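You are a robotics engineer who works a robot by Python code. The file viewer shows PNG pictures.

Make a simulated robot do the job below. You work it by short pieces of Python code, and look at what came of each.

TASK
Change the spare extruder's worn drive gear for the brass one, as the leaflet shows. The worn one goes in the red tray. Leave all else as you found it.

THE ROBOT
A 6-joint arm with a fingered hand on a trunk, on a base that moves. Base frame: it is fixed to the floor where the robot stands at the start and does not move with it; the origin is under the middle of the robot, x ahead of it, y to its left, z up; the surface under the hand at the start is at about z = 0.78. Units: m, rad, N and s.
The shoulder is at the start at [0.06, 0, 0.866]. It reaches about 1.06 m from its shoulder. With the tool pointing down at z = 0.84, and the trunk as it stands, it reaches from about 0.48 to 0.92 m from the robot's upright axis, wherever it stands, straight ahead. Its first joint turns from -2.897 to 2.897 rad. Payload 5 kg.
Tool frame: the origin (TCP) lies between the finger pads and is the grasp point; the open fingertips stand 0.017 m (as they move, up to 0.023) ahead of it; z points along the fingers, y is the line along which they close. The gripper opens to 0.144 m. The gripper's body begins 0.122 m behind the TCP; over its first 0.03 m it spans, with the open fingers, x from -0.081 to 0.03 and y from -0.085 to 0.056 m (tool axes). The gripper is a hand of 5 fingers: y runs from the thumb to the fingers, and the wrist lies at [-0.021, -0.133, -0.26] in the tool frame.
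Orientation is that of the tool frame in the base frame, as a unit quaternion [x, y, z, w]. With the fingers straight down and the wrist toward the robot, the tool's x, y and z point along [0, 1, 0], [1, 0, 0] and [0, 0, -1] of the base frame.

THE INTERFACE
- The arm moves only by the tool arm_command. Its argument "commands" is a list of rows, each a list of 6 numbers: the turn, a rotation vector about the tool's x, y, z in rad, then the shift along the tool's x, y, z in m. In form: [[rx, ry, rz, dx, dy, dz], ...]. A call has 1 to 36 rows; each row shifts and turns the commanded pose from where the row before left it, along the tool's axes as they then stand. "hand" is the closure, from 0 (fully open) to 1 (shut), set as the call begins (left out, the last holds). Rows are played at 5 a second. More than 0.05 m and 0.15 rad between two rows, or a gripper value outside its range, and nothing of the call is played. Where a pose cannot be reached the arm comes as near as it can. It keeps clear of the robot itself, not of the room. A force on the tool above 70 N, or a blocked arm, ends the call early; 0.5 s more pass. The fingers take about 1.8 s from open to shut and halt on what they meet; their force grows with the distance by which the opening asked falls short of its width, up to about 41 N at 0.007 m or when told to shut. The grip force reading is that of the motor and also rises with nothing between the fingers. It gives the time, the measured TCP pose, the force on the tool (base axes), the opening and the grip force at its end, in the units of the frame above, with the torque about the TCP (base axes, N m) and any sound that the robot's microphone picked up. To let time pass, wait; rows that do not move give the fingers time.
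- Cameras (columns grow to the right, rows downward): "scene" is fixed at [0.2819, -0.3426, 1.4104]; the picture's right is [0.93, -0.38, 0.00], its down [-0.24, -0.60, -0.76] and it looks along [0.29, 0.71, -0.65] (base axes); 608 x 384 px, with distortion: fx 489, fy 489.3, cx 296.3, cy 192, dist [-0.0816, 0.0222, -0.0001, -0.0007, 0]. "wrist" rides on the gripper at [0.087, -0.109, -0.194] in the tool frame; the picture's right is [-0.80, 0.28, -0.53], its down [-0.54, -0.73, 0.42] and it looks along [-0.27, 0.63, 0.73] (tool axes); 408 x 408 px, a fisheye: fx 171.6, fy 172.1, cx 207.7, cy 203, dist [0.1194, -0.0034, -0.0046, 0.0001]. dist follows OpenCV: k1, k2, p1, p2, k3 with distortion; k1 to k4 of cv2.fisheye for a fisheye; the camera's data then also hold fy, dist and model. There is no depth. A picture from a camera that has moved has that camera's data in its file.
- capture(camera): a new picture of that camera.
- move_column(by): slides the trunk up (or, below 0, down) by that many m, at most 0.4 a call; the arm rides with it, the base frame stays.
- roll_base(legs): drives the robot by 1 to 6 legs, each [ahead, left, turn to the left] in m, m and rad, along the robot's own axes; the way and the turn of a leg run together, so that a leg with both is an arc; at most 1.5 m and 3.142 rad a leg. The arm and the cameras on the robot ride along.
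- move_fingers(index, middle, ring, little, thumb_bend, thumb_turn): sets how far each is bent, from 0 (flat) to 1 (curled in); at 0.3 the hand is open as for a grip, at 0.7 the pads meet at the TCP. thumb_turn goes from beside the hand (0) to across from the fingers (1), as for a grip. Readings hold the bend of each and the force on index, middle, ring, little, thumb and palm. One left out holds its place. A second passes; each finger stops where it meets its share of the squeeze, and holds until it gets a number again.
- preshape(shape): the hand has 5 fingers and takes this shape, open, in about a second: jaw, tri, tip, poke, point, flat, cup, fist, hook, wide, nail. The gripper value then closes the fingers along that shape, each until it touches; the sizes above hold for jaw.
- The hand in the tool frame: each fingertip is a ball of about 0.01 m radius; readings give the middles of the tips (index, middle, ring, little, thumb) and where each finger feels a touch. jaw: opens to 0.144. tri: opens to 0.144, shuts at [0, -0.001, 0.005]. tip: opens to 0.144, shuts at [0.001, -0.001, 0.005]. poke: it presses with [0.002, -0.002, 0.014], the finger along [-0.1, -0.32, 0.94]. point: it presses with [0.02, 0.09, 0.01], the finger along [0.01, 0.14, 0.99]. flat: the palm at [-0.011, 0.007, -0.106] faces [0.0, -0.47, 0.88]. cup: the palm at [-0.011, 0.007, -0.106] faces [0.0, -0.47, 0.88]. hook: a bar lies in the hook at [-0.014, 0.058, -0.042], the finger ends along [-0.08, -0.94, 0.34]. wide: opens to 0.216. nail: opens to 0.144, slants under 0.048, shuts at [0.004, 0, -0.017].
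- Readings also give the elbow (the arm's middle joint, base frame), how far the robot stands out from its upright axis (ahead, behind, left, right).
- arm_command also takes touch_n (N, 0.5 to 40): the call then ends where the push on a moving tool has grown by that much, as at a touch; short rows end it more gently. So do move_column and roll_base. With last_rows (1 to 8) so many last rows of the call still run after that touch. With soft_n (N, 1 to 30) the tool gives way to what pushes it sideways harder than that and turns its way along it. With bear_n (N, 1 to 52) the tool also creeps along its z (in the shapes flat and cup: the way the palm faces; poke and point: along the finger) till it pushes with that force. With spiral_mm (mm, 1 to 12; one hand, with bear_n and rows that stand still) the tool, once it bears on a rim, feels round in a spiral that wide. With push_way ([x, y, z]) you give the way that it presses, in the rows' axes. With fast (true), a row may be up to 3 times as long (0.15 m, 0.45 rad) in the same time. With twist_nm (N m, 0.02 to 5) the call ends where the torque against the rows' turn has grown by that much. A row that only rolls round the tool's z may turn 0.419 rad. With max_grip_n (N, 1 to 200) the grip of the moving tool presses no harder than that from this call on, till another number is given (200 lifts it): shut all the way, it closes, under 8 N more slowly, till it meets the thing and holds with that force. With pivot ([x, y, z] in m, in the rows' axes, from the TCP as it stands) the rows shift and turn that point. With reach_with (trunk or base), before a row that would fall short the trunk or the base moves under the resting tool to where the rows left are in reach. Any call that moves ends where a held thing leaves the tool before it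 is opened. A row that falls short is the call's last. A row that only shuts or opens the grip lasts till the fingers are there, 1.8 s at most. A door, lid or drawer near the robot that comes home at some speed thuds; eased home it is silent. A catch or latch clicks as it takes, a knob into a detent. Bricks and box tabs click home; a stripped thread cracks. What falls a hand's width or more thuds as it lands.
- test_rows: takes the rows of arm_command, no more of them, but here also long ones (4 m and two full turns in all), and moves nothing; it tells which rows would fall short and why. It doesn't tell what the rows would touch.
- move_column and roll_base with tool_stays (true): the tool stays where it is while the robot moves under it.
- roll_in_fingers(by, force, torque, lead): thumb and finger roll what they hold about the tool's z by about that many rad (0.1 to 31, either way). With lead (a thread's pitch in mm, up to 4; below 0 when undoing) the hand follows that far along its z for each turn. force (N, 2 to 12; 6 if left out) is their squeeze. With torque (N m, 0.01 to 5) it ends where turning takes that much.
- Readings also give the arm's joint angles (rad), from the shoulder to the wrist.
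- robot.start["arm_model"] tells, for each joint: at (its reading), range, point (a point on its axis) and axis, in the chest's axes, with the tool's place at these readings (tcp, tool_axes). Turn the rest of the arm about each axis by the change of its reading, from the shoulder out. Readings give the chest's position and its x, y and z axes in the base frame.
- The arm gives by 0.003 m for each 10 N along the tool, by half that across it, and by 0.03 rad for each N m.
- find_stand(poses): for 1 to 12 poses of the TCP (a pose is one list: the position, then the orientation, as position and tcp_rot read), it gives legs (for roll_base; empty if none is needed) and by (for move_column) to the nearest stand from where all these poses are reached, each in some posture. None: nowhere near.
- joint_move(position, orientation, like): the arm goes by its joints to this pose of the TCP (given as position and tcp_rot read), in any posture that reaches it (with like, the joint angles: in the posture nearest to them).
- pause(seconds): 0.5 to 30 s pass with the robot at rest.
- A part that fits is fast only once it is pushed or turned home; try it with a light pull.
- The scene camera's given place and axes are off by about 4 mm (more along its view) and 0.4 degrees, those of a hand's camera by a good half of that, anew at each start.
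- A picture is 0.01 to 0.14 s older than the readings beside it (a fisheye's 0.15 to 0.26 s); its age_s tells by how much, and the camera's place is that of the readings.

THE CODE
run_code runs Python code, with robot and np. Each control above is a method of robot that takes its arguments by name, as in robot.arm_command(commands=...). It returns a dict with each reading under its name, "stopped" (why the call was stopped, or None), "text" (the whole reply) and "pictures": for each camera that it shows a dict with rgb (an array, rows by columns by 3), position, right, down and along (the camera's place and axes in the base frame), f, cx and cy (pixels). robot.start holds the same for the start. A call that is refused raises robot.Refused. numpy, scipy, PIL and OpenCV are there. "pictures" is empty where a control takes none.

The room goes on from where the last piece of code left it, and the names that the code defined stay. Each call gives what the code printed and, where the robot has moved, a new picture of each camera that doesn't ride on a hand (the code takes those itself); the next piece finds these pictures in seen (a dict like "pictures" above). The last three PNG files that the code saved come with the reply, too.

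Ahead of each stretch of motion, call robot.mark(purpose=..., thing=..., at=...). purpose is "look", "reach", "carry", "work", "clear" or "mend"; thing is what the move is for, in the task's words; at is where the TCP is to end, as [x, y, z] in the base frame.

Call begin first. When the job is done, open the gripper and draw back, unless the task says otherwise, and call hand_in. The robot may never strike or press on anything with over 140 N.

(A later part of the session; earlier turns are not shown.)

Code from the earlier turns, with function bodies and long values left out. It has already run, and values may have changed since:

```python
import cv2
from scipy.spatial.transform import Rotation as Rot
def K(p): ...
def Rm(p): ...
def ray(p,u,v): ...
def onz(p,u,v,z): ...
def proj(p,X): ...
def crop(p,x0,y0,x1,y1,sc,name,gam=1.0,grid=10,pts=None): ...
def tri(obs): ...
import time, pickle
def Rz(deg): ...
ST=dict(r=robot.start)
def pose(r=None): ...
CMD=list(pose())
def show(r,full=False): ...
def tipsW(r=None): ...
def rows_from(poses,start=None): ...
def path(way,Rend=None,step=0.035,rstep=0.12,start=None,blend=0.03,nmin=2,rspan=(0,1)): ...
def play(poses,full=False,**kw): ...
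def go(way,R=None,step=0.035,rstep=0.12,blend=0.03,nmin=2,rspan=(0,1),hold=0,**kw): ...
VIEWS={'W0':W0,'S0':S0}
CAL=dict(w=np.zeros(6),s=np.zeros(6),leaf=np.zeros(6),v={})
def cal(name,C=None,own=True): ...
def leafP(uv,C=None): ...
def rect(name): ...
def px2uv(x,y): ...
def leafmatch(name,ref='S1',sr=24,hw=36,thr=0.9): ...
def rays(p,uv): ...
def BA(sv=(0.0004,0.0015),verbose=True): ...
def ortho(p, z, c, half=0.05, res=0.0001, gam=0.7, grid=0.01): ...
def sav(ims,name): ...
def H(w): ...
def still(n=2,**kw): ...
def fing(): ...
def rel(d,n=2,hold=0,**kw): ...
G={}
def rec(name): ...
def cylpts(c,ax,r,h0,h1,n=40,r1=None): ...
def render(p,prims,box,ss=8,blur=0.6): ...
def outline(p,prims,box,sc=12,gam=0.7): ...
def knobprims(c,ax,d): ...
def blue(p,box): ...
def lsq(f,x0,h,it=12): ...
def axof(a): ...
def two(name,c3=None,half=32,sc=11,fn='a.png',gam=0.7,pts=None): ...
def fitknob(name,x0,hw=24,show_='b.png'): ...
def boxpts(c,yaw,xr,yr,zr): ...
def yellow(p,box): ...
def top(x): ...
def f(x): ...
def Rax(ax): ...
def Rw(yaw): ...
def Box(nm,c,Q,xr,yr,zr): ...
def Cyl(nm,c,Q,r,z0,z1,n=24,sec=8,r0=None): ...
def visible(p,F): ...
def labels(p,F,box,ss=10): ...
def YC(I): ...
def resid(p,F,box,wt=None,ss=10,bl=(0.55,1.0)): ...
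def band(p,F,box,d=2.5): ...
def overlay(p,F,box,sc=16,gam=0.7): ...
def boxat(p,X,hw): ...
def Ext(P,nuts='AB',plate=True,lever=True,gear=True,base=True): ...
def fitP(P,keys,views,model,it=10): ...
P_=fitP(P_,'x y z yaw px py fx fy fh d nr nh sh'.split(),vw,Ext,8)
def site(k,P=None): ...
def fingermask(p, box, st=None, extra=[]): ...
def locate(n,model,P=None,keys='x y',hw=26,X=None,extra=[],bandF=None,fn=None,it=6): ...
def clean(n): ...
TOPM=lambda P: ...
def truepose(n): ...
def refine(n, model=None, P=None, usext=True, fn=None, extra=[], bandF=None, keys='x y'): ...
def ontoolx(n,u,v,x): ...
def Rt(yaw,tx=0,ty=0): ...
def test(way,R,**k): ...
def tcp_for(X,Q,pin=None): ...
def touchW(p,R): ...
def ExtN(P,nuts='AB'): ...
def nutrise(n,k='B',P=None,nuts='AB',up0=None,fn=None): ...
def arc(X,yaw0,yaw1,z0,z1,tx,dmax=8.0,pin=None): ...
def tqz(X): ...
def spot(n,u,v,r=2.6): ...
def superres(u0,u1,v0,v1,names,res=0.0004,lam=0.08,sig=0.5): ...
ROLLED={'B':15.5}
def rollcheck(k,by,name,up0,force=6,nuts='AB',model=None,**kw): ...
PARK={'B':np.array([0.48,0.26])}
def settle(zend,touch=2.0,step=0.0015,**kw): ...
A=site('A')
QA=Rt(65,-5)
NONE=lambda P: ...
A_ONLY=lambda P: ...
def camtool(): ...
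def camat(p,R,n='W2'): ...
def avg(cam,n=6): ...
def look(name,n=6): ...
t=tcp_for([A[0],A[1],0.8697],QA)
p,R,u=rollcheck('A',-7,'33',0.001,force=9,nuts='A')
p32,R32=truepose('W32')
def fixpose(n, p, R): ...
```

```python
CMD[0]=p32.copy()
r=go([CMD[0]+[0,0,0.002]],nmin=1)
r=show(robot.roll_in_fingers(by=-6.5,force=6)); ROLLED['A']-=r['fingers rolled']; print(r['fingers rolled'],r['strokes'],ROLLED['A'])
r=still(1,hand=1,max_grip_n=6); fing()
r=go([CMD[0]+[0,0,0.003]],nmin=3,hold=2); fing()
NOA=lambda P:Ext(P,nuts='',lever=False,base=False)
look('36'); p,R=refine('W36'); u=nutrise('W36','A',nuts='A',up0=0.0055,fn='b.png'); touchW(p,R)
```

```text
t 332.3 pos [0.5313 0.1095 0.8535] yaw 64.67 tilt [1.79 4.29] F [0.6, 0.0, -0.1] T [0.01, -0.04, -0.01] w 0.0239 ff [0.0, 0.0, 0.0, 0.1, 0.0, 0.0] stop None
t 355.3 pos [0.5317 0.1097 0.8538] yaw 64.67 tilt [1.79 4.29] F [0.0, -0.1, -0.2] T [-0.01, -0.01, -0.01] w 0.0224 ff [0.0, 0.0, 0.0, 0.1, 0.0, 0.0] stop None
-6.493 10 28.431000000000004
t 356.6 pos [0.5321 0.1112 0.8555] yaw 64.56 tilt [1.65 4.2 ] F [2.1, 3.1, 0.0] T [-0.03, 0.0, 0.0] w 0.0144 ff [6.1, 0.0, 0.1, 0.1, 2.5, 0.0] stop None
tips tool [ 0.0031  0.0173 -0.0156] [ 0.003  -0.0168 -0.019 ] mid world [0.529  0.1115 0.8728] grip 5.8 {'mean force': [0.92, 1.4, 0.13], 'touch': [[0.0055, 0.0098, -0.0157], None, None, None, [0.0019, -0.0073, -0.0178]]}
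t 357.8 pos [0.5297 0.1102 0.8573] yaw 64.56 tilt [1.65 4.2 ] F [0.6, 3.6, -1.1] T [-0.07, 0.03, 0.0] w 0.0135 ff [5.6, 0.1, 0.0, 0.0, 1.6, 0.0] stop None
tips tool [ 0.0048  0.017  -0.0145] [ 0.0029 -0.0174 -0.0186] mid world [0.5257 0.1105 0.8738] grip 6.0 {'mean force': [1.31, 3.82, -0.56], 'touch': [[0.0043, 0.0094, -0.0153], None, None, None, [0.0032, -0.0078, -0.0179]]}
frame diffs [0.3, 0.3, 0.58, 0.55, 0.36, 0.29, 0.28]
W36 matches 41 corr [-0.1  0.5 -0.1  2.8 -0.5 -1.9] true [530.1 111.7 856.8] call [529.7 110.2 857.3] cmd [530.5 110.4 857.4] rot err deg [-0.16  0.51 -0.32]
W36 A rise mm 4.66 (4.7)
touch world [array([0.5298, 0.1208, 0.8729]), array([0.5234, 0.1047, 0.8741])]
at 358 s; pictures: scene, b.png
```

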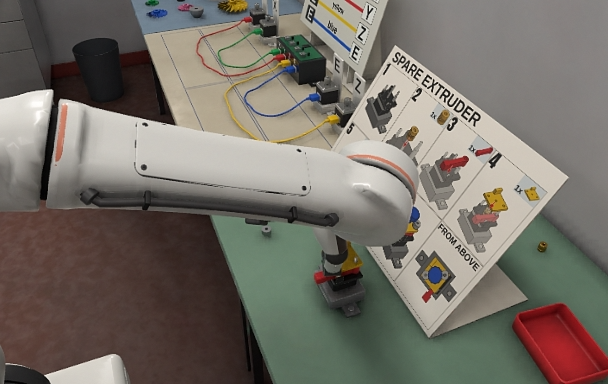

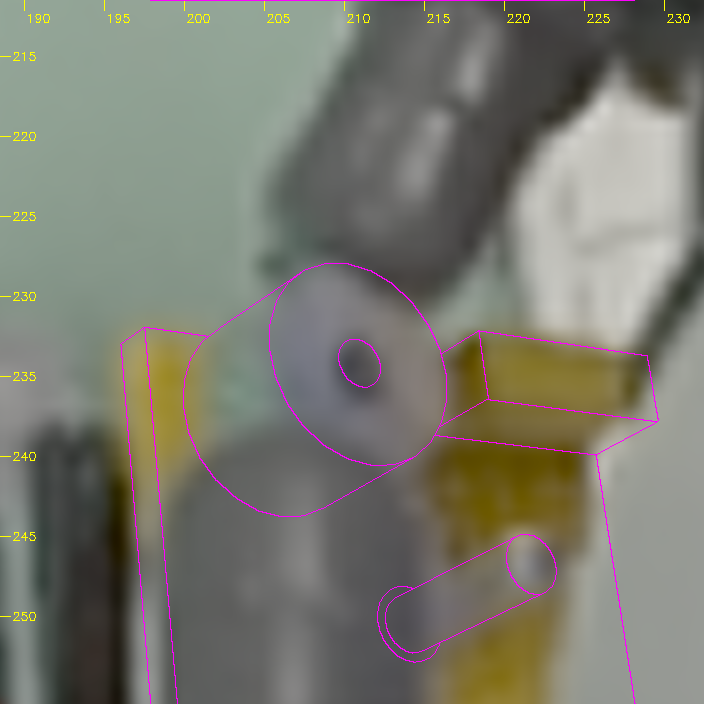

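```python
c0=CMD[0].copy(); d=QA@[0,0.002,0]
r=play([(c0+d*0.7+[0,0,0.001],QA),(c0+d+[0,0,0.0025],QA),(c0+d+[0,0,0.005],QA),(c0+d+[0,0,0.008],QA),(c0+d+[0,0,0.011],QA),(c0+d+[0,0,0.011],QA),(c0+d+[0,0,0.011],QA)]); fing()
look('37'); p,R=refine('W37'); touchW(p,R); two('37',site('A')+[0,0,.015],30,12,gam=.5)
```

```text
t 359.4 pos [0.533  0.1113 0.8696] yaw 64.67 tilt [1.79 4.29] F [0.6, 1.1, 0.0] T [0.0, 0.02, -0.01] w 0.0124 ff [4.5, 0.0, 0.0, 0.1, 4.6, 0.1] stop None
tips tool [ 0.0047  0.0156 -0.0159] [ 0.003  -0.0183 -0.0178] mid world [0.5284 0.1105 0.8863] grip 5.4 {'mean force': [-0.11, -0.11, 0.3], 'touch': [[0.0039, 0.0078, -0.0154], None, None, None, [0.003, -0.0084, -0.0168]]}
frame diffs [0.36, 0.3, 0.53, 0.33, 0.37, 0.29, 0.61]
W37 matches 36 corr [ 0.4  0.9 -1.1  0.3  0.2 -0.5] true [532.1 112.6 868. ] call [533.  111.3 869.6] cmd [531.3 112.2 868.6] rot err deg [-0.04  0.35 -0.3 ]
touch world [array([0.5314, 0.1201, 0.884 ]), array([0.5253, 0.105 , 0.884 ])]
at 359 s; pictures: scene, a.png
```

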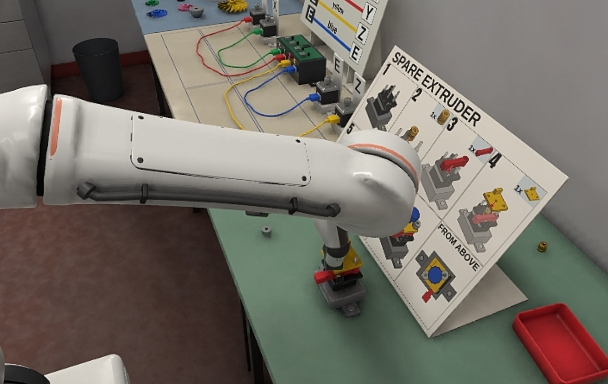

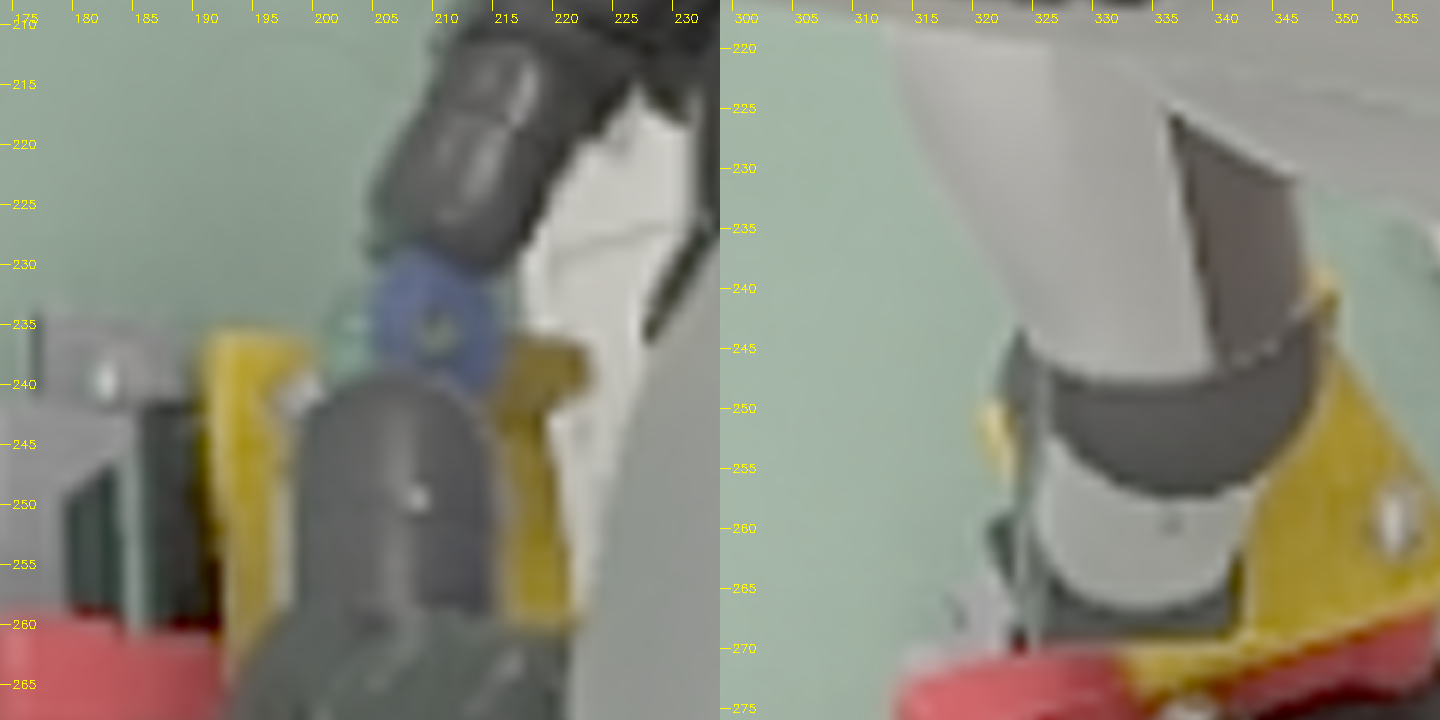

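```python
PARK['A']=np.array([0.51,0.21])
robot.mark(purpose='carry',thing='thumb nut (near left)',at=[0.514,0.21,0.774])
c0=CMD[0].copy(); t=tcp_for([*PARK['A'],0.797],QA)
r=go([[c0[0],c0[1],0.895],[t[0],t[1],0.895],t],blend=0.04,step=0.03); fing()
r=settle(0.770,step=0.0012); fing()
look('38'); p,R=refine('W38'); touchW(p,R); two('38',p+[0,0,.017],30,12,gam=.6)
```

```text
t 361.8 pos [0.5153 0.209  0.7788] yaw 64.78 tilt [1.78 4.3 ] F [0.1, 0.2, -0.7] T [0.01, 0.01, 0.0] w 0.0124 ff [5.2, 0.1, 0.0, 0.1, 5.3, 0.0] stop None
tips tool [ 0.0047  0.0156 -0.0159] [ 0.004  -0.0182 -0.0187] mid world [0.5103 0.2084 0.796 ] grip 5.8 {'touch': [[0.0055, 0.0079, -0.0149], None, None, None, [0.0027, -0.0091, -0.0175]]}
t 363.7 pos [0.5147 0.2082 0.7757] yaw 64.78 tilt [1.78 4.3 ] F [-0.5, 0.6, 0.8] T [-0.01, 0.03, -0.02] w 0.0128 ff [6.1, 0.0, 0.0, 0.0, 5.6, 0.0] stop stopped in row 7: the force on the tool changed by as much as was asked; the commanded pose now lies on the row's line, as far along as the tool got
tips tool [ 0.0047  0.0156 -0.0159] [ 0.0038 -0.0166 -0.0184] mid world [0.5101 0.2083 0.7928] grip 6.0 {'touch': [[0.005, 0.0086, -0.0151], None, None, None, [0.0032, -0.0085, -0.018]]}
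W38 matches 29 corr [ 0.4  0.9 -0.5  0.6  0.4 -0.4] true [514.5 210.  774. ] call [514.7 208.2 775.7] cmd [513.8 209.9 775.7] rot err deg [-0.1   0.31 -0.29]
touch world [array([0.5132, 0.2187, 0.7898]), array([0.5075, 0.2023, 0.7913])]
at 364 s; pictures: scene, a.png
```

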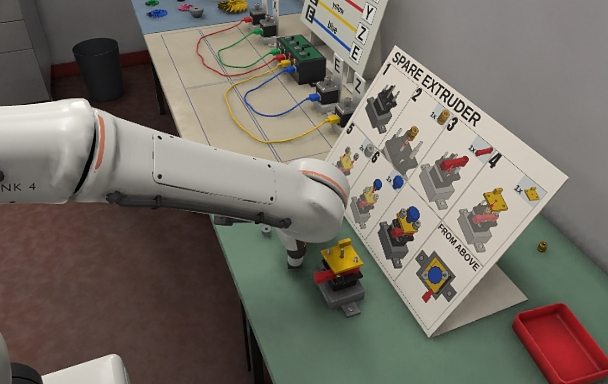

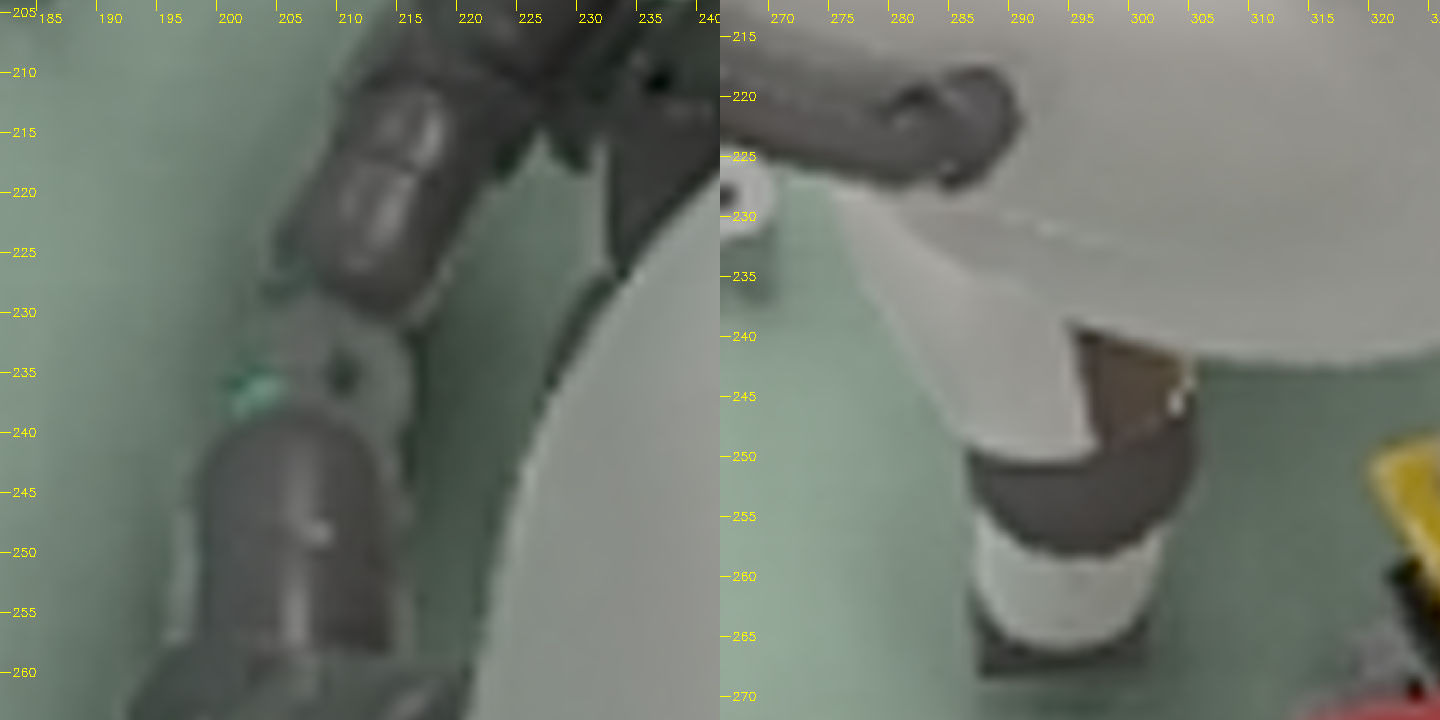

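```python
CMD[0]=p.copy(); G['Apark']=dict(p=p.copy(),R=R.copy())
robot.mark(purpose='clear',thing='thumb nut (near left)',at=[0.514,0.21,0.80])
r=still(2,hand=H(0.021)); fing()
C=site('C'); QP=Rt(P_['yaw'],-3)
robot.mark(purpose='reach',thing='yellow plate',at=[0.542,0.094,0.848])
c0=CMD[0].copy(); t=tcp_for([C[0],C[1]+0.002,0.897],QP)
r=go([[c0[0],c0[1],0.895],[t[0],t[1]+0.01,0.9],t],QP,blend=0.04,step=0.03,rspan=(0.2,0.95),hand=H(0.047),hold=2); fing()
PLATE=lambda P:Ext(P,nuts='',lever=False,base=False)+Cyl('sB',site('B',P),np.eye(3),.0025,0,.008)+Cyl('sA',site('A',P),np.eye(3),.0025,0,.008)
look('39'); p,R=refine('W39',PLATE,fn='b.png'); print('C in tool',(R.T@(site('C')-p)).round(4))
two('39',site('C')+[0,0,.015],40,9,gam=.6)
```

```text
t 365.4 pos [0.5151 0.2093 0.7751] yaw 64.78 tilt [1.78 4.3 ] F [-1.5, 0.6, 0.4] T [0.02, 0.01, -0.02] w 0.0217 ff [0.0, 0.0, 0.1, 0.0, 0.6, 0.1] stop None
tips tool [ 0.005   0.0223 -0.016 ] [ 0.0031 -0.0214 -0.0177] mid world [0.5111 0.2102 0.7919] grip 0.0 {'mean force': [0.28, 0.19, 0.38], 'touch': [None, None, None, None, [0.002, -0.0232, -0.007]]}
t 369.7 pos [0.5424 0.0921 0.8806] yaw -1.30 tilt [ 2.92 -0.03] F [-0.7, -0.2, 0.2] T [0.01, 0.03, 0.02] w 0.0491 ff [0.0, 0.1, 0.0, 0.0, 0.1, 0.1] stop None
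tips tool [ 0.0014  0.0343 -0.0151] [ 0.0018 -0.0358 -0.0171] mid world [0.5409 0.0937 0.8966] grip 0.1 {'mean force': [-0.36, -0.01, -0.26]}
{'x': 0.5414, 'y': 0.0954} 57511
W39 matches 89 corr [-0.2 -0.3  0.8  0.6  1.3  0.8] true [542.6  92.3 881.7] call [542.4  92.1 880.6] cmd [542.7  93.3 880. ] rot err deg [0.18 0.07 0.13]
C in tool [ 0.0024 -0.002   0.0228]
at 370 s; pictures: scene, b.png, a.png
```

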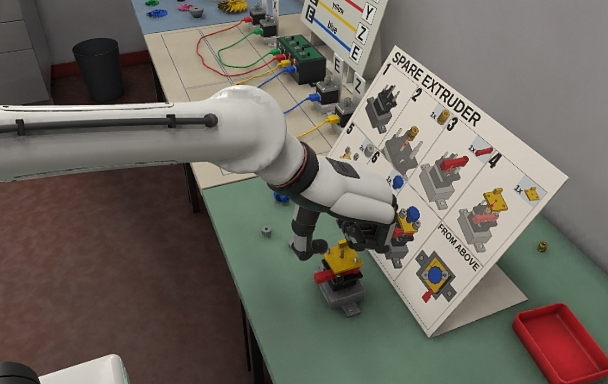

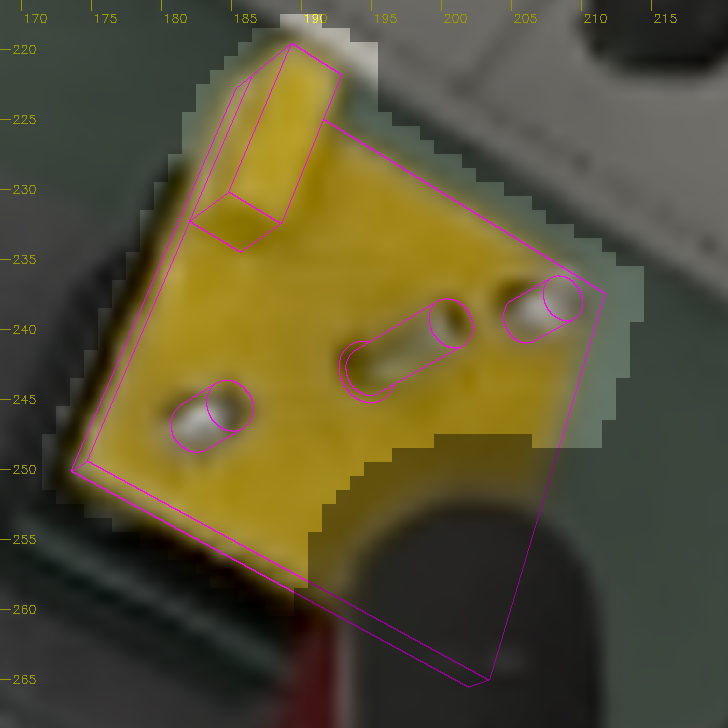

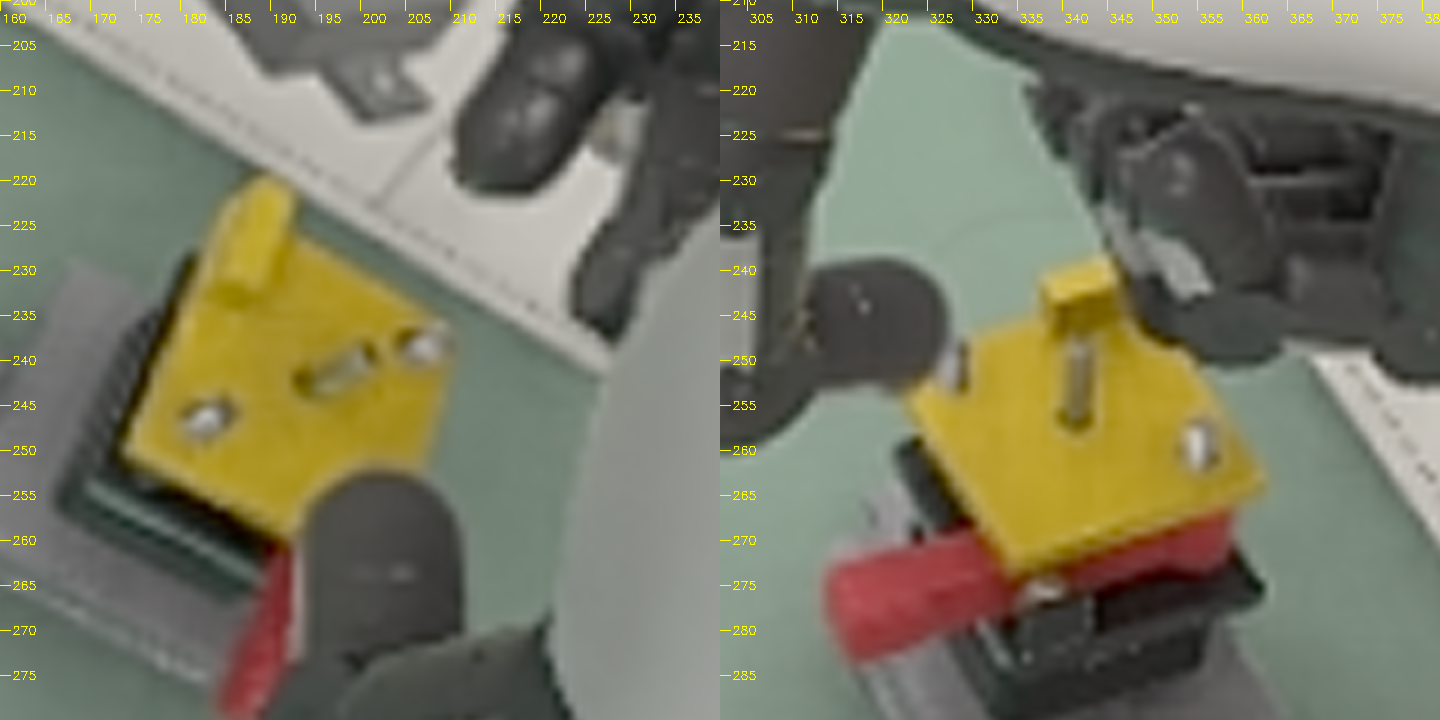

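```python
t=np.array(ST['r']['fingertips'])
def toolplane(n,view,x,yr=(-0.075,0.075),zr=(-0.06,0.015),res=0.00012,gam=0.5):
    p,R=truepose(n); gy,gz=np.meshgrid(np.arange(*yr,res),np.arange(*zr,res)); X=np.c_[np.full(gy.size,x),gy.ravel(),gz.ravel()]@R.T+p
    c=cal(view); uv=proj(c,X).reshape(gy.shape+(2,)).astype(np.float32)
    o=np.ascontiguousarray(np.clip(cv2.remap((np.clip(c['rgb']/255.,0,1)**gam*255).astype(np.float32),uv[...,0],uv[...,1],cv2.INTER_CUBIC),0,255).astype(np.uint8))
    for y in np.arange(-0.07,0.071,0.01):
        for z in np.arange(-0.06,0.011,0.01): cv2.drawMarker(o,(int((y-yr[0])/res),int((z-zr[0])/res)),(255,0,255),cv2.MARKER_CROSS,5,1)
        cv2.putText(o,'%.0f'%(y*1000),(int((y-yr[0])/res)-8,12),0,.4,(255,255,0),1)
    for z in np.arange(-0.05,0.011,0.01): cv2.putText(o,'%.0f'%(z*1000),(2,int((z-zr[0])/res)+4),0,.4,(255,255,0),1)
    return o
crop(VIEWS['S39'],280,215,345,275,16,'a.png',0.5,5,proj(cal('S39'),t[[4]]@R.T+p))
# loose plate: own pose, with shaft and studs fixed
P_.update(ox=0.,oy=0.,oz=0.,pyaw=0.,sth=.008)
def PlateF(c,Q,P=None):
    P=P or P_; d=P['d']
    return Box('pl',c,Q,(-P['px'],P['px']),(-P['py'],P['py']),(-P['pt'],0))+Box('fin',c,Q,(P['fx'],P['px']),(P['fy'],P['py']),(0,P['fh']))+sum([Cyl('ph%d'%s,c+Q@[s*d,-s*d,0],Q,.0033,0,0) for s in (-1,0,1)],[])
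def Pins(P):
    I=np.eye(3); return Cyl('sh',site('C',P),I,.0025,0,P['sh'])+Cyl('sB',site('B',P),I,.0025,0,P['sth'])+Cyl('sA',site('A',P),I,.0025,0,P['sth'])
LOOSE=lambda P:PlateF(site('C',P)+[P['ox'],P['oy'],P['oz']],Rw(P['yaw']+P['pyaw']),P)+Pins(P)
b=(324,236,366,278); s=cal('S39'); w=band(s,LOOSE(P_),b); gy,gx=np.mgrid[b[1]:b[3],b[0]:b[2]]; w*=~((gx>343)&(gy<253)); w*=~((gx<328)&(gy<255))
Q_=fitP(P_,['ox','oy','pyaw','sth'],[(s,b,w)],LOOSE)
sav(overlay(s,LOOSE(Q_),(315,232,370,282),16),'b.png')
print(tri([(cal('S39'),spot('S39',266,228.4)[:2]),(cal('W39'),tuple(proj(cal('W39'),[.479,.259,.793])[0]))]))
```

```text
{'ox': -0.0001, 'oy': 0.0002, 'pyaw': 0.7769, 'sth': 0.0084} 56038
(array([0.4778775 , 0.25874288, 0.794328  ]), [array([ 0.47, -0.12]), array([-0.42,  0.44])])
at 370 s; pictures: a.png, b.png
```

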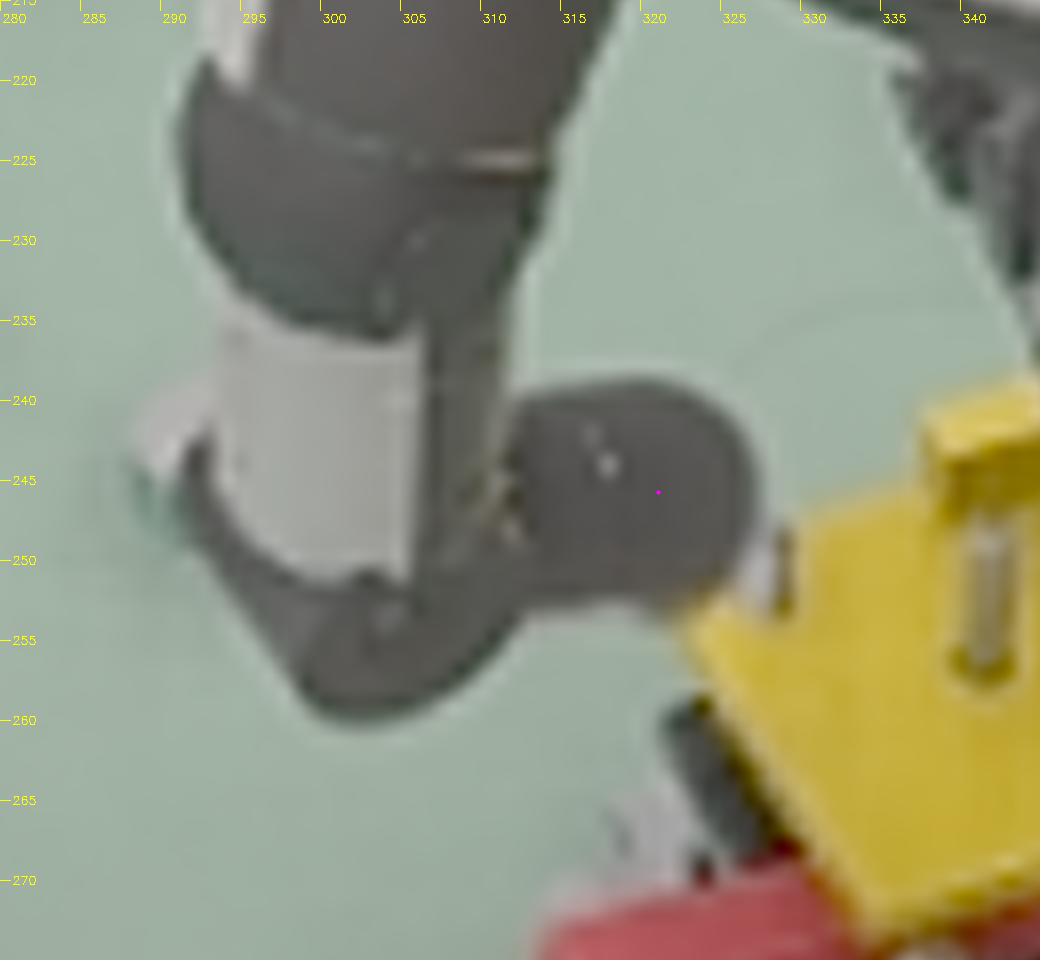

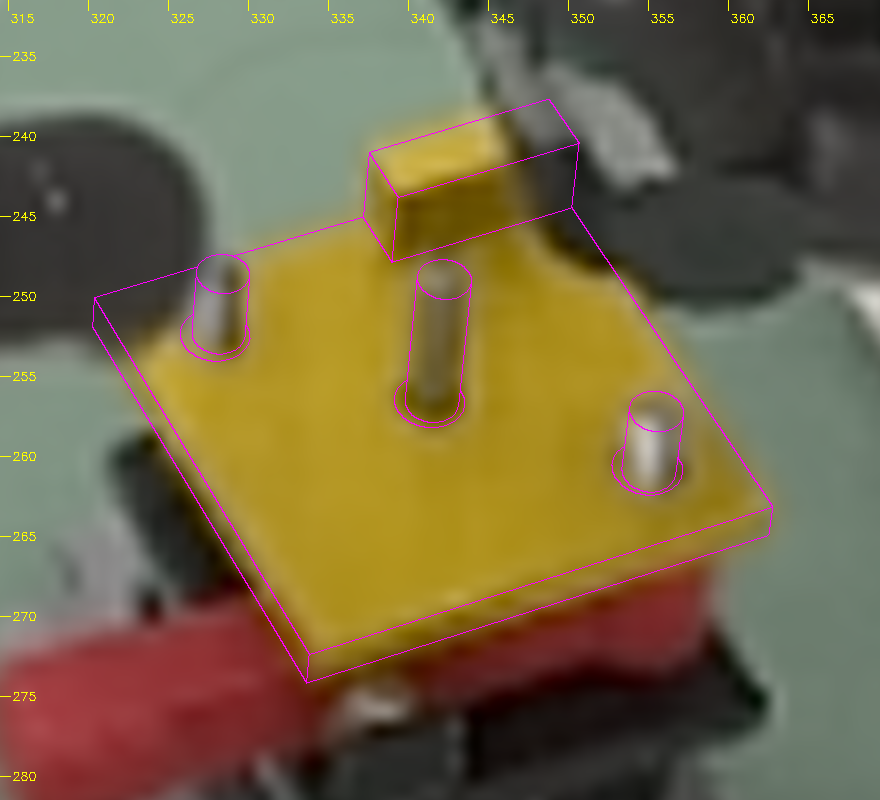

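```python
CMD[0]=0.3*CMD[0]+0.7*p
QP=Rt(-0.8,-3); PP=[0.002,-0.0007,-0.017]
t=tcp_for([C[0],C[1]+0.002,0.8647],QP,PP)
r=go([[t[0],t[1],0.865],t],QP,step=0.01,blend=0.008,hold=2); fing()
look('40'); p,R=refine('W40',PLATE); print('C in tool',(R.T@(site('C')-p)).round(4)); print((np.array(r['fingertips'])[[0,4]]@R.T+p).round(4))
two('40',site('C'),40,9,gam=.5)
```

```text
t 371.2 pos [0.5435 0.095  0.8484] yaw -0.73 tilt [ 2.76 -0.02] F [0.2, -0.2, 1.1] T [-0.03, -0.03, 0.0] w 0.0491 ff [0.0, 0.0, 0.0, 0.1, 0.0, 0.0] stop None
tips tool [ 0.0014  0.0343 -0.0151] [ 0.0018 -0.0358 -0.0171] mid world [0.542  0.0966 0.8644] grip 0.0 {'mean force': [0.16, -0.14, -0.06]}
{'x': 0.5411, 'y': 0.0954} 73480
W40 matches 89 corr [ 1.  -0.6 -0.1 -1.1  2.   2.3] true [544.   93.5 848.2] call [543.5  95.  848.4] cmd [543.4  94.8 847.8] rot err deg [0.02 0.31 0.2 ]
C in tool [ 0.0013 -0.0016 -0.0107]
[[0.5775 0.0945 0.8649]
 [0.5074 0.0956 0.8636]]
at 371 s; pictures: scene, a.png
```

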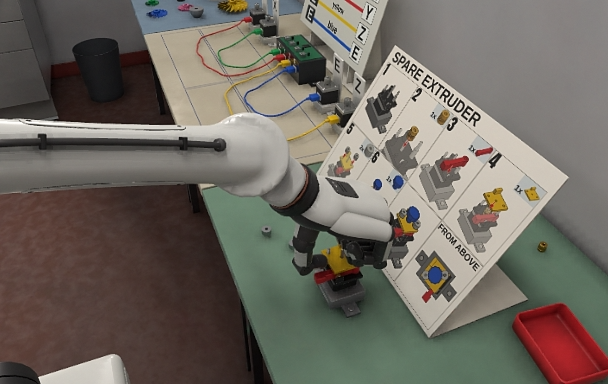

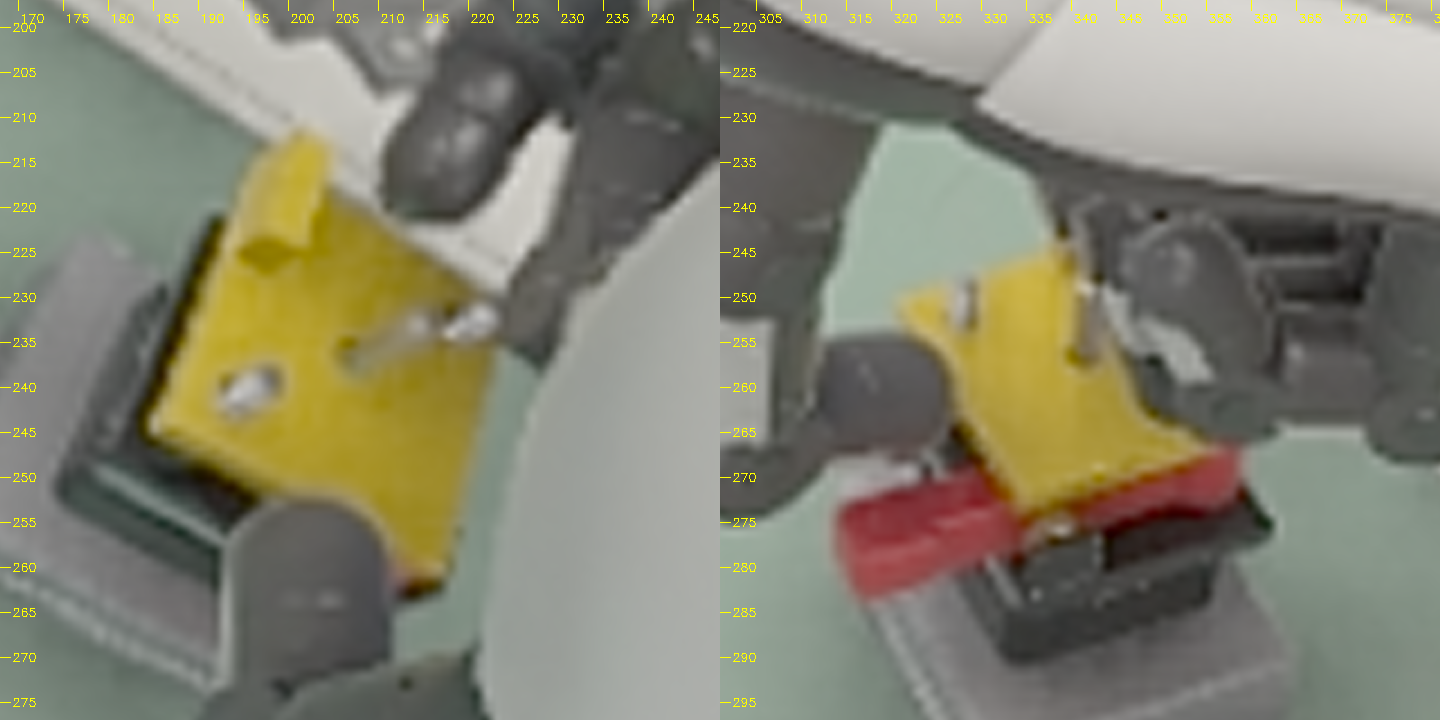

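```python
CMD[0]=p.copy()
r=play([(CMD[0]+[-0.0006,0.0012,0],QP)]*3,hand=1,max_grip_n=6); fing()
r=still(2); fing()
look('41'); p,R=refine('W41'); touchW(p,R); print((np.array(r['fingertips'])[[0,4]]@R.T+p).round(4))
sav([overlay(cal('W41'),LOOSE(Q_),(175,205,235,270),11,.5),overlay(cal('S41'),LOOSE(Q_),(310,230,370,295),11,.5)],'a.png')
```

```text
t 372.3 pos [0.5417 0.0952 0.8476] yaw -0.81 tilt [ 2.83 -0.1 ] F [0.6, -1.1, 1.5] T [-0.02, 0.0, -0.01] w 0.0404 ff [5.1, 0.0, 0.0, 0.1, 4.3, 0.0] stop None
tips tool [ 0.0025  0.031  -0.016 ] [ 0.0025 -0.0321 -0.0177] mid world [0.5404 0.0977 0.8644] grip 5.9 {'mean force': [0.07, -0.26, 0.61], 'touch': [[-0.0032, 0.0239, -0.0069], None, None, None, [-0.0012, -0.0242, -0.0083]]}
t 373.1 pos [0.5417 0.0952 0.8476] yaw -0.81 tilt [ 2.83 -0.1 ] F [1.2, -0.5, 2.2] T [-0.04, -0.02, -0.03] w 0.0404 ff [5.2, 0.0, 0.0, 0.1, 4.2, 0.1] stop None
tips tool [ 0.0025  0.031  -0.016 ] [ 0.0025 -0.0321 -0.0177] mid world [0.5404 0.0977 0.8644] grip 5.7 {'mean force': [0.69, -0.75, 1.16], 'touch': [[-0.0036, 0.0246, -0.0066], None, None, None, [-0.0002, -0.0238, -0.0084]]}
W41 matches 89 corr [ 0.8  0.5  0.6 -0.   0.3  0.4] true [542.9  95.  848. ] call [541.7  95.2 847.6] cmd [543.4  94.7 848.2] rot err deg [0.04 0.14 0.06]
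touch world [array([0.5671, 0.0911, 0.8558]), array([0.5187, 0.0951, 0.8552])]
[[0.5731 0.0971 0.8655]
 [0.51   0.0979 0.8641]]
at 373 s; pictures: scene, a.png
```

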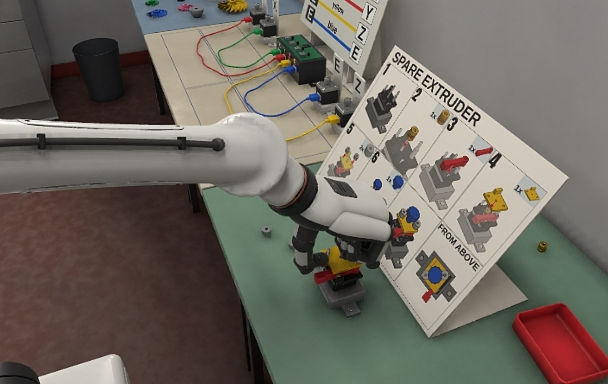

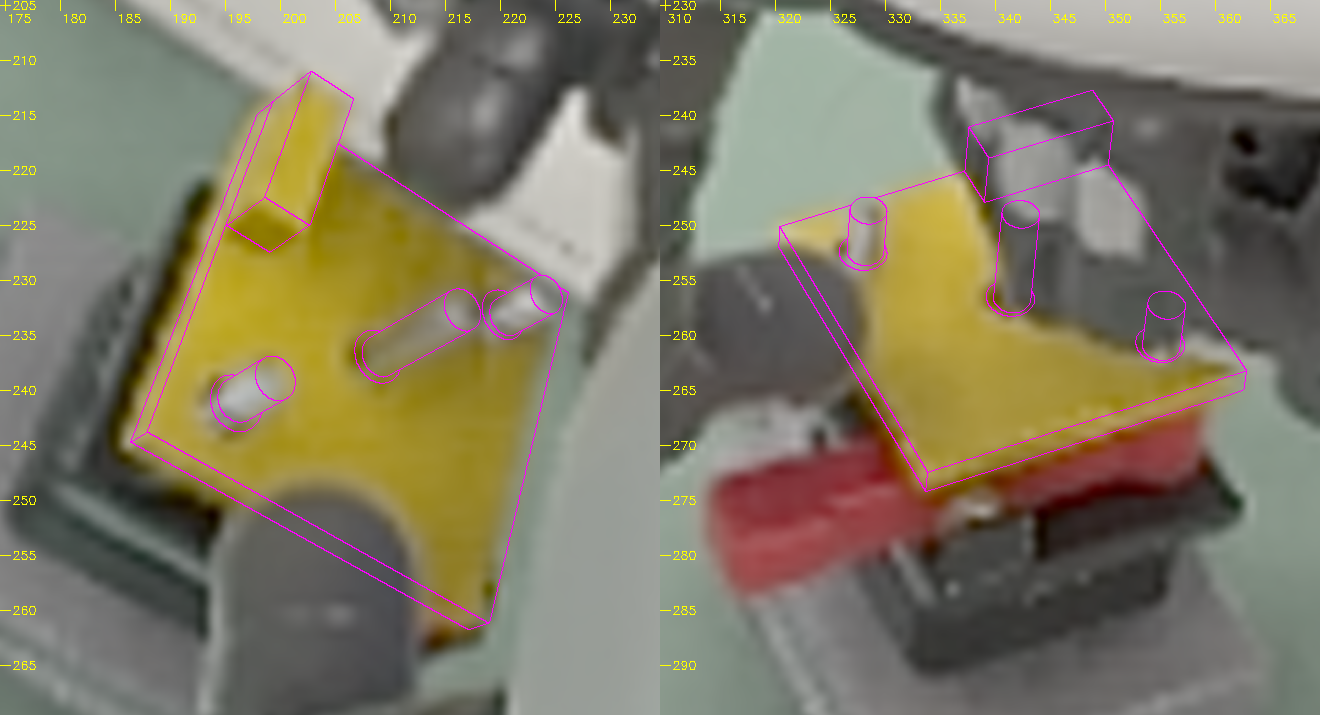

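```python
robot.mark(purpose='carry',thing='yellow plate',at=[0.53,-0.02,0.775])
G['plate']=dict(p=p.copy(),R=R.copy())
CMD[0]=0.5*(CMD[0]+p)
r=go([CMD[0]+[0,0,0.006]],step=0.002,hold=2); fing()
look('42'); p,R=refine('W42'); touchW(p,R)
Q2=dict(Q_); Q2['oz']=0.006
sav([overlay(cal('W42'),LOOSE(Q2),(175,205,235,270),11,.5),overlay(cal('S42'),LOOSE(Q2),(310,230,370,295),11,.5)],'a.png')
```

```text
t 374.6 pos [0.5416 0.0955 0.8526] yaw -0.65 tilt [ 2.67 -0.1 ] F [-0.3, -1.1, -1.0] T [0.02, -0.04, 0.0] w 0.04 ff [4.4, 0.0, 0.0, 0.0, 4.6, 0.1] stop None
tips tool [ 0.0025  0.031  -0.016 ] [ 0.0012 -0.0326 -0.0185] mid world [0.54   0.0974 0.8698] grip 5.9 {'mean force': [-0.39, -0.98, -0.34], 'touch': [[-0.004, 0.0242, -0.0072], None, None, None, [-0.0019, -0.0241, -0.0076]]}
W42 matches 90 corr [-0.2 -0.6  1.2 -0.9  0.  -0.1] true [543.6  94.9 853.2] call [541.6  95.5 852.6] cmd [543.1  94.8 854.1] rot err deg [0.07 0.19 0.13]
touch world [array([0.5673, 0.0907, 0.8616]), array([0.5191, 0.0933, 0.8596])]
at 375 s; pictures: scene, a.png
```

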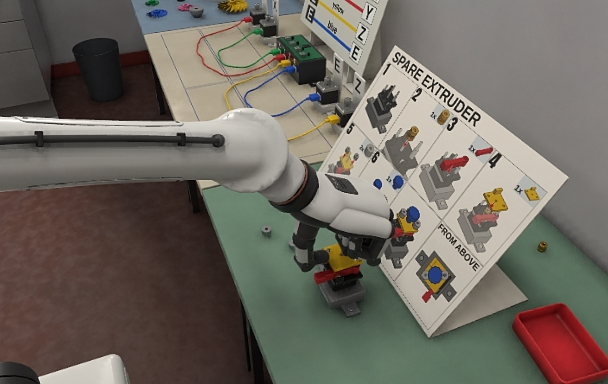

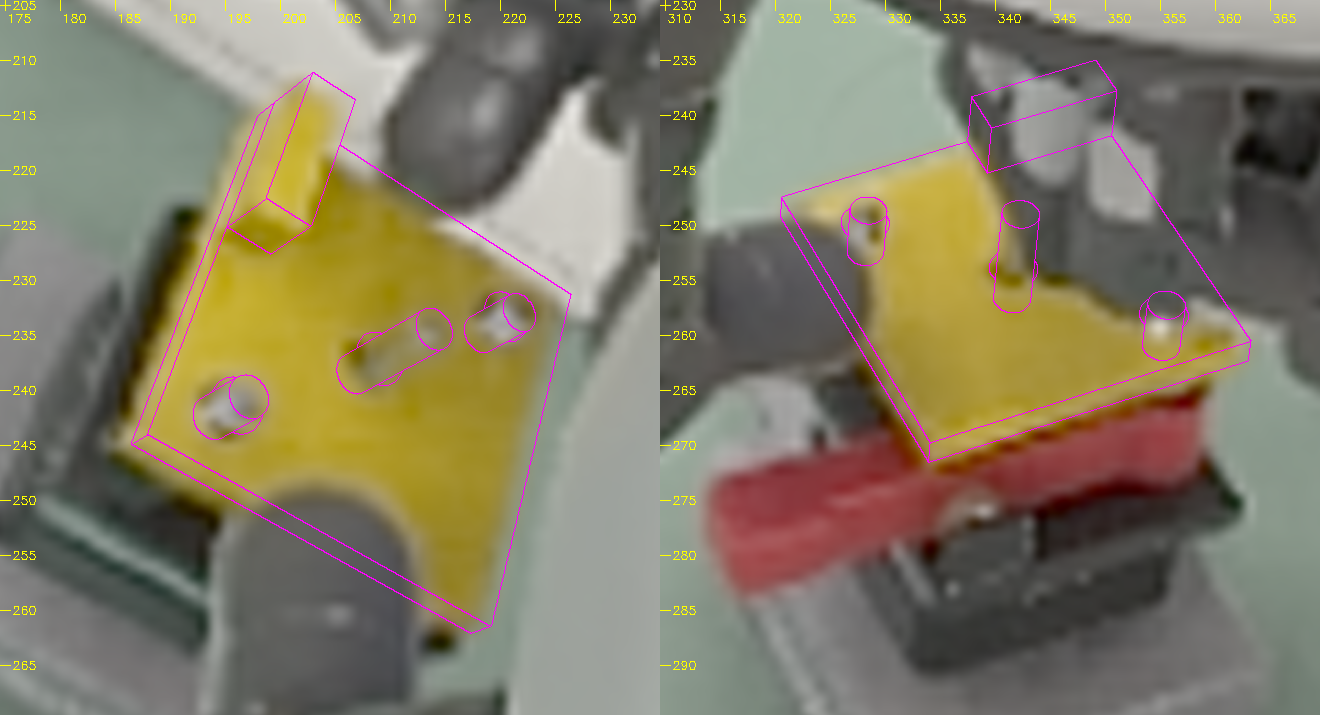

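```python
r=go([CMD[0]+[0,-0.0005,0.004],CMD[0]+[0,-0.0005,0.023]],step=0.004,blend=0.002,hold=2); fing()
look('43'); p,R=refine('W43'); touchW(p,R)
def fitplate(name,c0,yaw0,views='WS',fn='a.png',tilt=True,smask=None):
    vw=[]
    P=dict(cx=c0[0],cy=c0[1],cz=c0[2],pyaw=yaw0,yawx=0.,yawy=0.)
    mod=lambda P:PlateF(np.array([P['cx'],P['cy'],P['cz']]),Rot.from_euler('xy',[P['yawx'],P['yawy']],degrees=True).as_matrix()@Rw(P['pyaw']))
    for v in views:
        c=cal(v+name); b=boxat(c,c0,30); w=band(c,mod(P),b,3.5)
        if v=='W': w=w*~fingermask(c,b)
        I=c['rgb'][b[1]:b[3],b[0]:b[2]]
        if v=='S': w=w*~(cv2.dilate(((I.max(2)-I.min(2)<14)&(I.max(2)<140)).astype(np.uint8),np.ones((3,3),np.uint8))>0)
        vw.append((c,b,w))
    P=fitP(P,['cx','cy','cz','pyaw']+(['yawx','yawy'] if tilt else []),vw,mod,12)
    sav([overlay(c,mod(P),b,12,.5) for c,b,w in vw],fn); return P
Pp=fitplate('43',site('C')+[-0.0008,0,0.0285],-0.5)
```

```text
t 376.7 pos [0.5425 0.095  0.8761] yaw -0.65 tilt [ 2.83 -0.1 ] F [-0.3, 0.3, -0.8] T [0.02, -0.01, 0.03] w 0.04 ff [4.4, 0.0, 0.0, 0.0, 4.4, 0.0] stop None
tips tool [ 0.0025  0.031  -0.016 ] [ 0.0015 -0.0314 -0.0167] mid world [0.5415 0.097  0.8924] grip 5.9 {'mean force': [-0.42, 0.31, 0.06], 'touch': [[-0.0036, 0.0242, -0.0066], None, None, None, [-0.0028, -0.0233, -0.0075]]}
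frame diffs [0.35, 0.29, 0.63, 0.43, 0.28, 0.27, 0.36]
W43 matches 89 corr [ 0.7 -1.   0.   0.4  0.4  0.3] true [543.   94.4 877.1] call [542.5  95.  876.1] cmd [543.1  94.3 877.1] rot err deg [-0.01  0.2   0.07]
touch world [array([0.5668, 0.0905, 0.8849]), array([0.5194, 0.0919, 0.8835])]
{'cx': 0.5408, 'cy': 0.0954, 'cz': 0.8858, 'pyaw': -1.1192, 'yawx': -10.4474, 'yawy': 1.0373} 118304
at 377 s; pictures: scene, a.png
```

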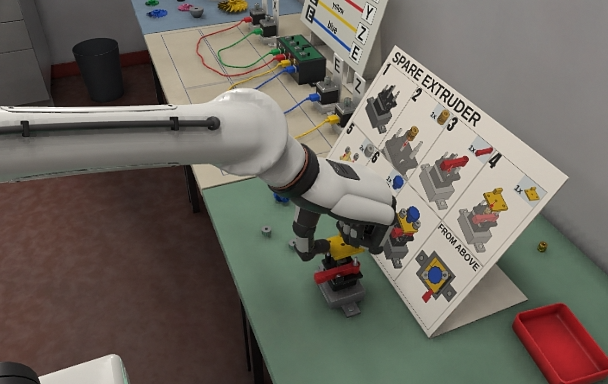

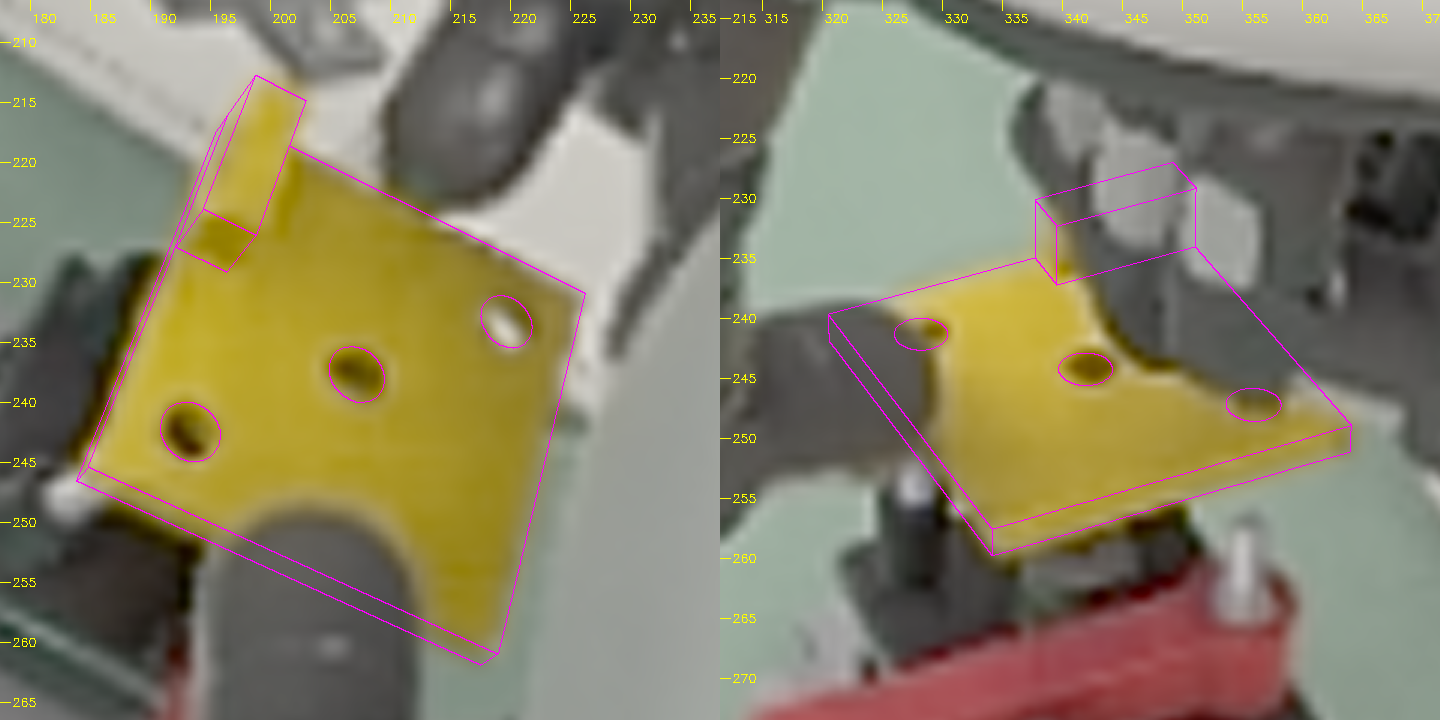

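```python
c0=CMD[0].copy(); PARK['plate']=np.array([0.535,-0.025])
t=tcp_for([*PARK['plate'],0.803],QP,PP)
way=[[c0[0],c0[1],0.895],[t[0],t[1],0.895],t]
test([way[0],way[1],t-[0,0,0.015]],QP)
r=go(way,blend=0.03,step=0.022); fing()
look('44'); p,R=refine('W44'); Pp=fitplate('44',p+R@[0.002,-0.001,-0.009],-1)
```

```text
every row is in reach
t 380.2 pos [ 0.5359 -0.0279  0.7863] yaw -0.65 tilt [ 2.67 -0.1 ] F [-0.6, -0.3, 0.2] T [0.02, 0.01, -0.02] w 0.0412 ff [5.5, 0.0, 0.1, 0.1, 5.5, 0.0] stop None
tips tool [ 0.0032  0.0302 -0.0172] [ 0.0015 -0.0314 -0.0167] mid world [ 0.5345 -0.0255  0.8032] grip 5.5 {'touch': [[-0.0039, 0.0243, -0.0085], None, None, None, [-0.0042, -0.024, -0.0057]]}
frame diffs [0.51, 0.33, 0.63, 0.65, 0.3, 0.81, 0.49]
W44 matches 73 corr [-0.3 -1.9  0.6 -0.   0.6  1.3] true [536.2 -27.8 785.4] call [535.9 -27.9 786.3] cmd [536.6 -27.  786.1] rot err deg [0.08 0.18 0.09]
{'cx': 0.5336, 'cy': -0.027, 'cz': 0.7942, 'pyaw': -1.2411, 'yawx': -12.194, 'yawy': -1.8669} 82268
at 380 s; pictures: scene, a.png
```

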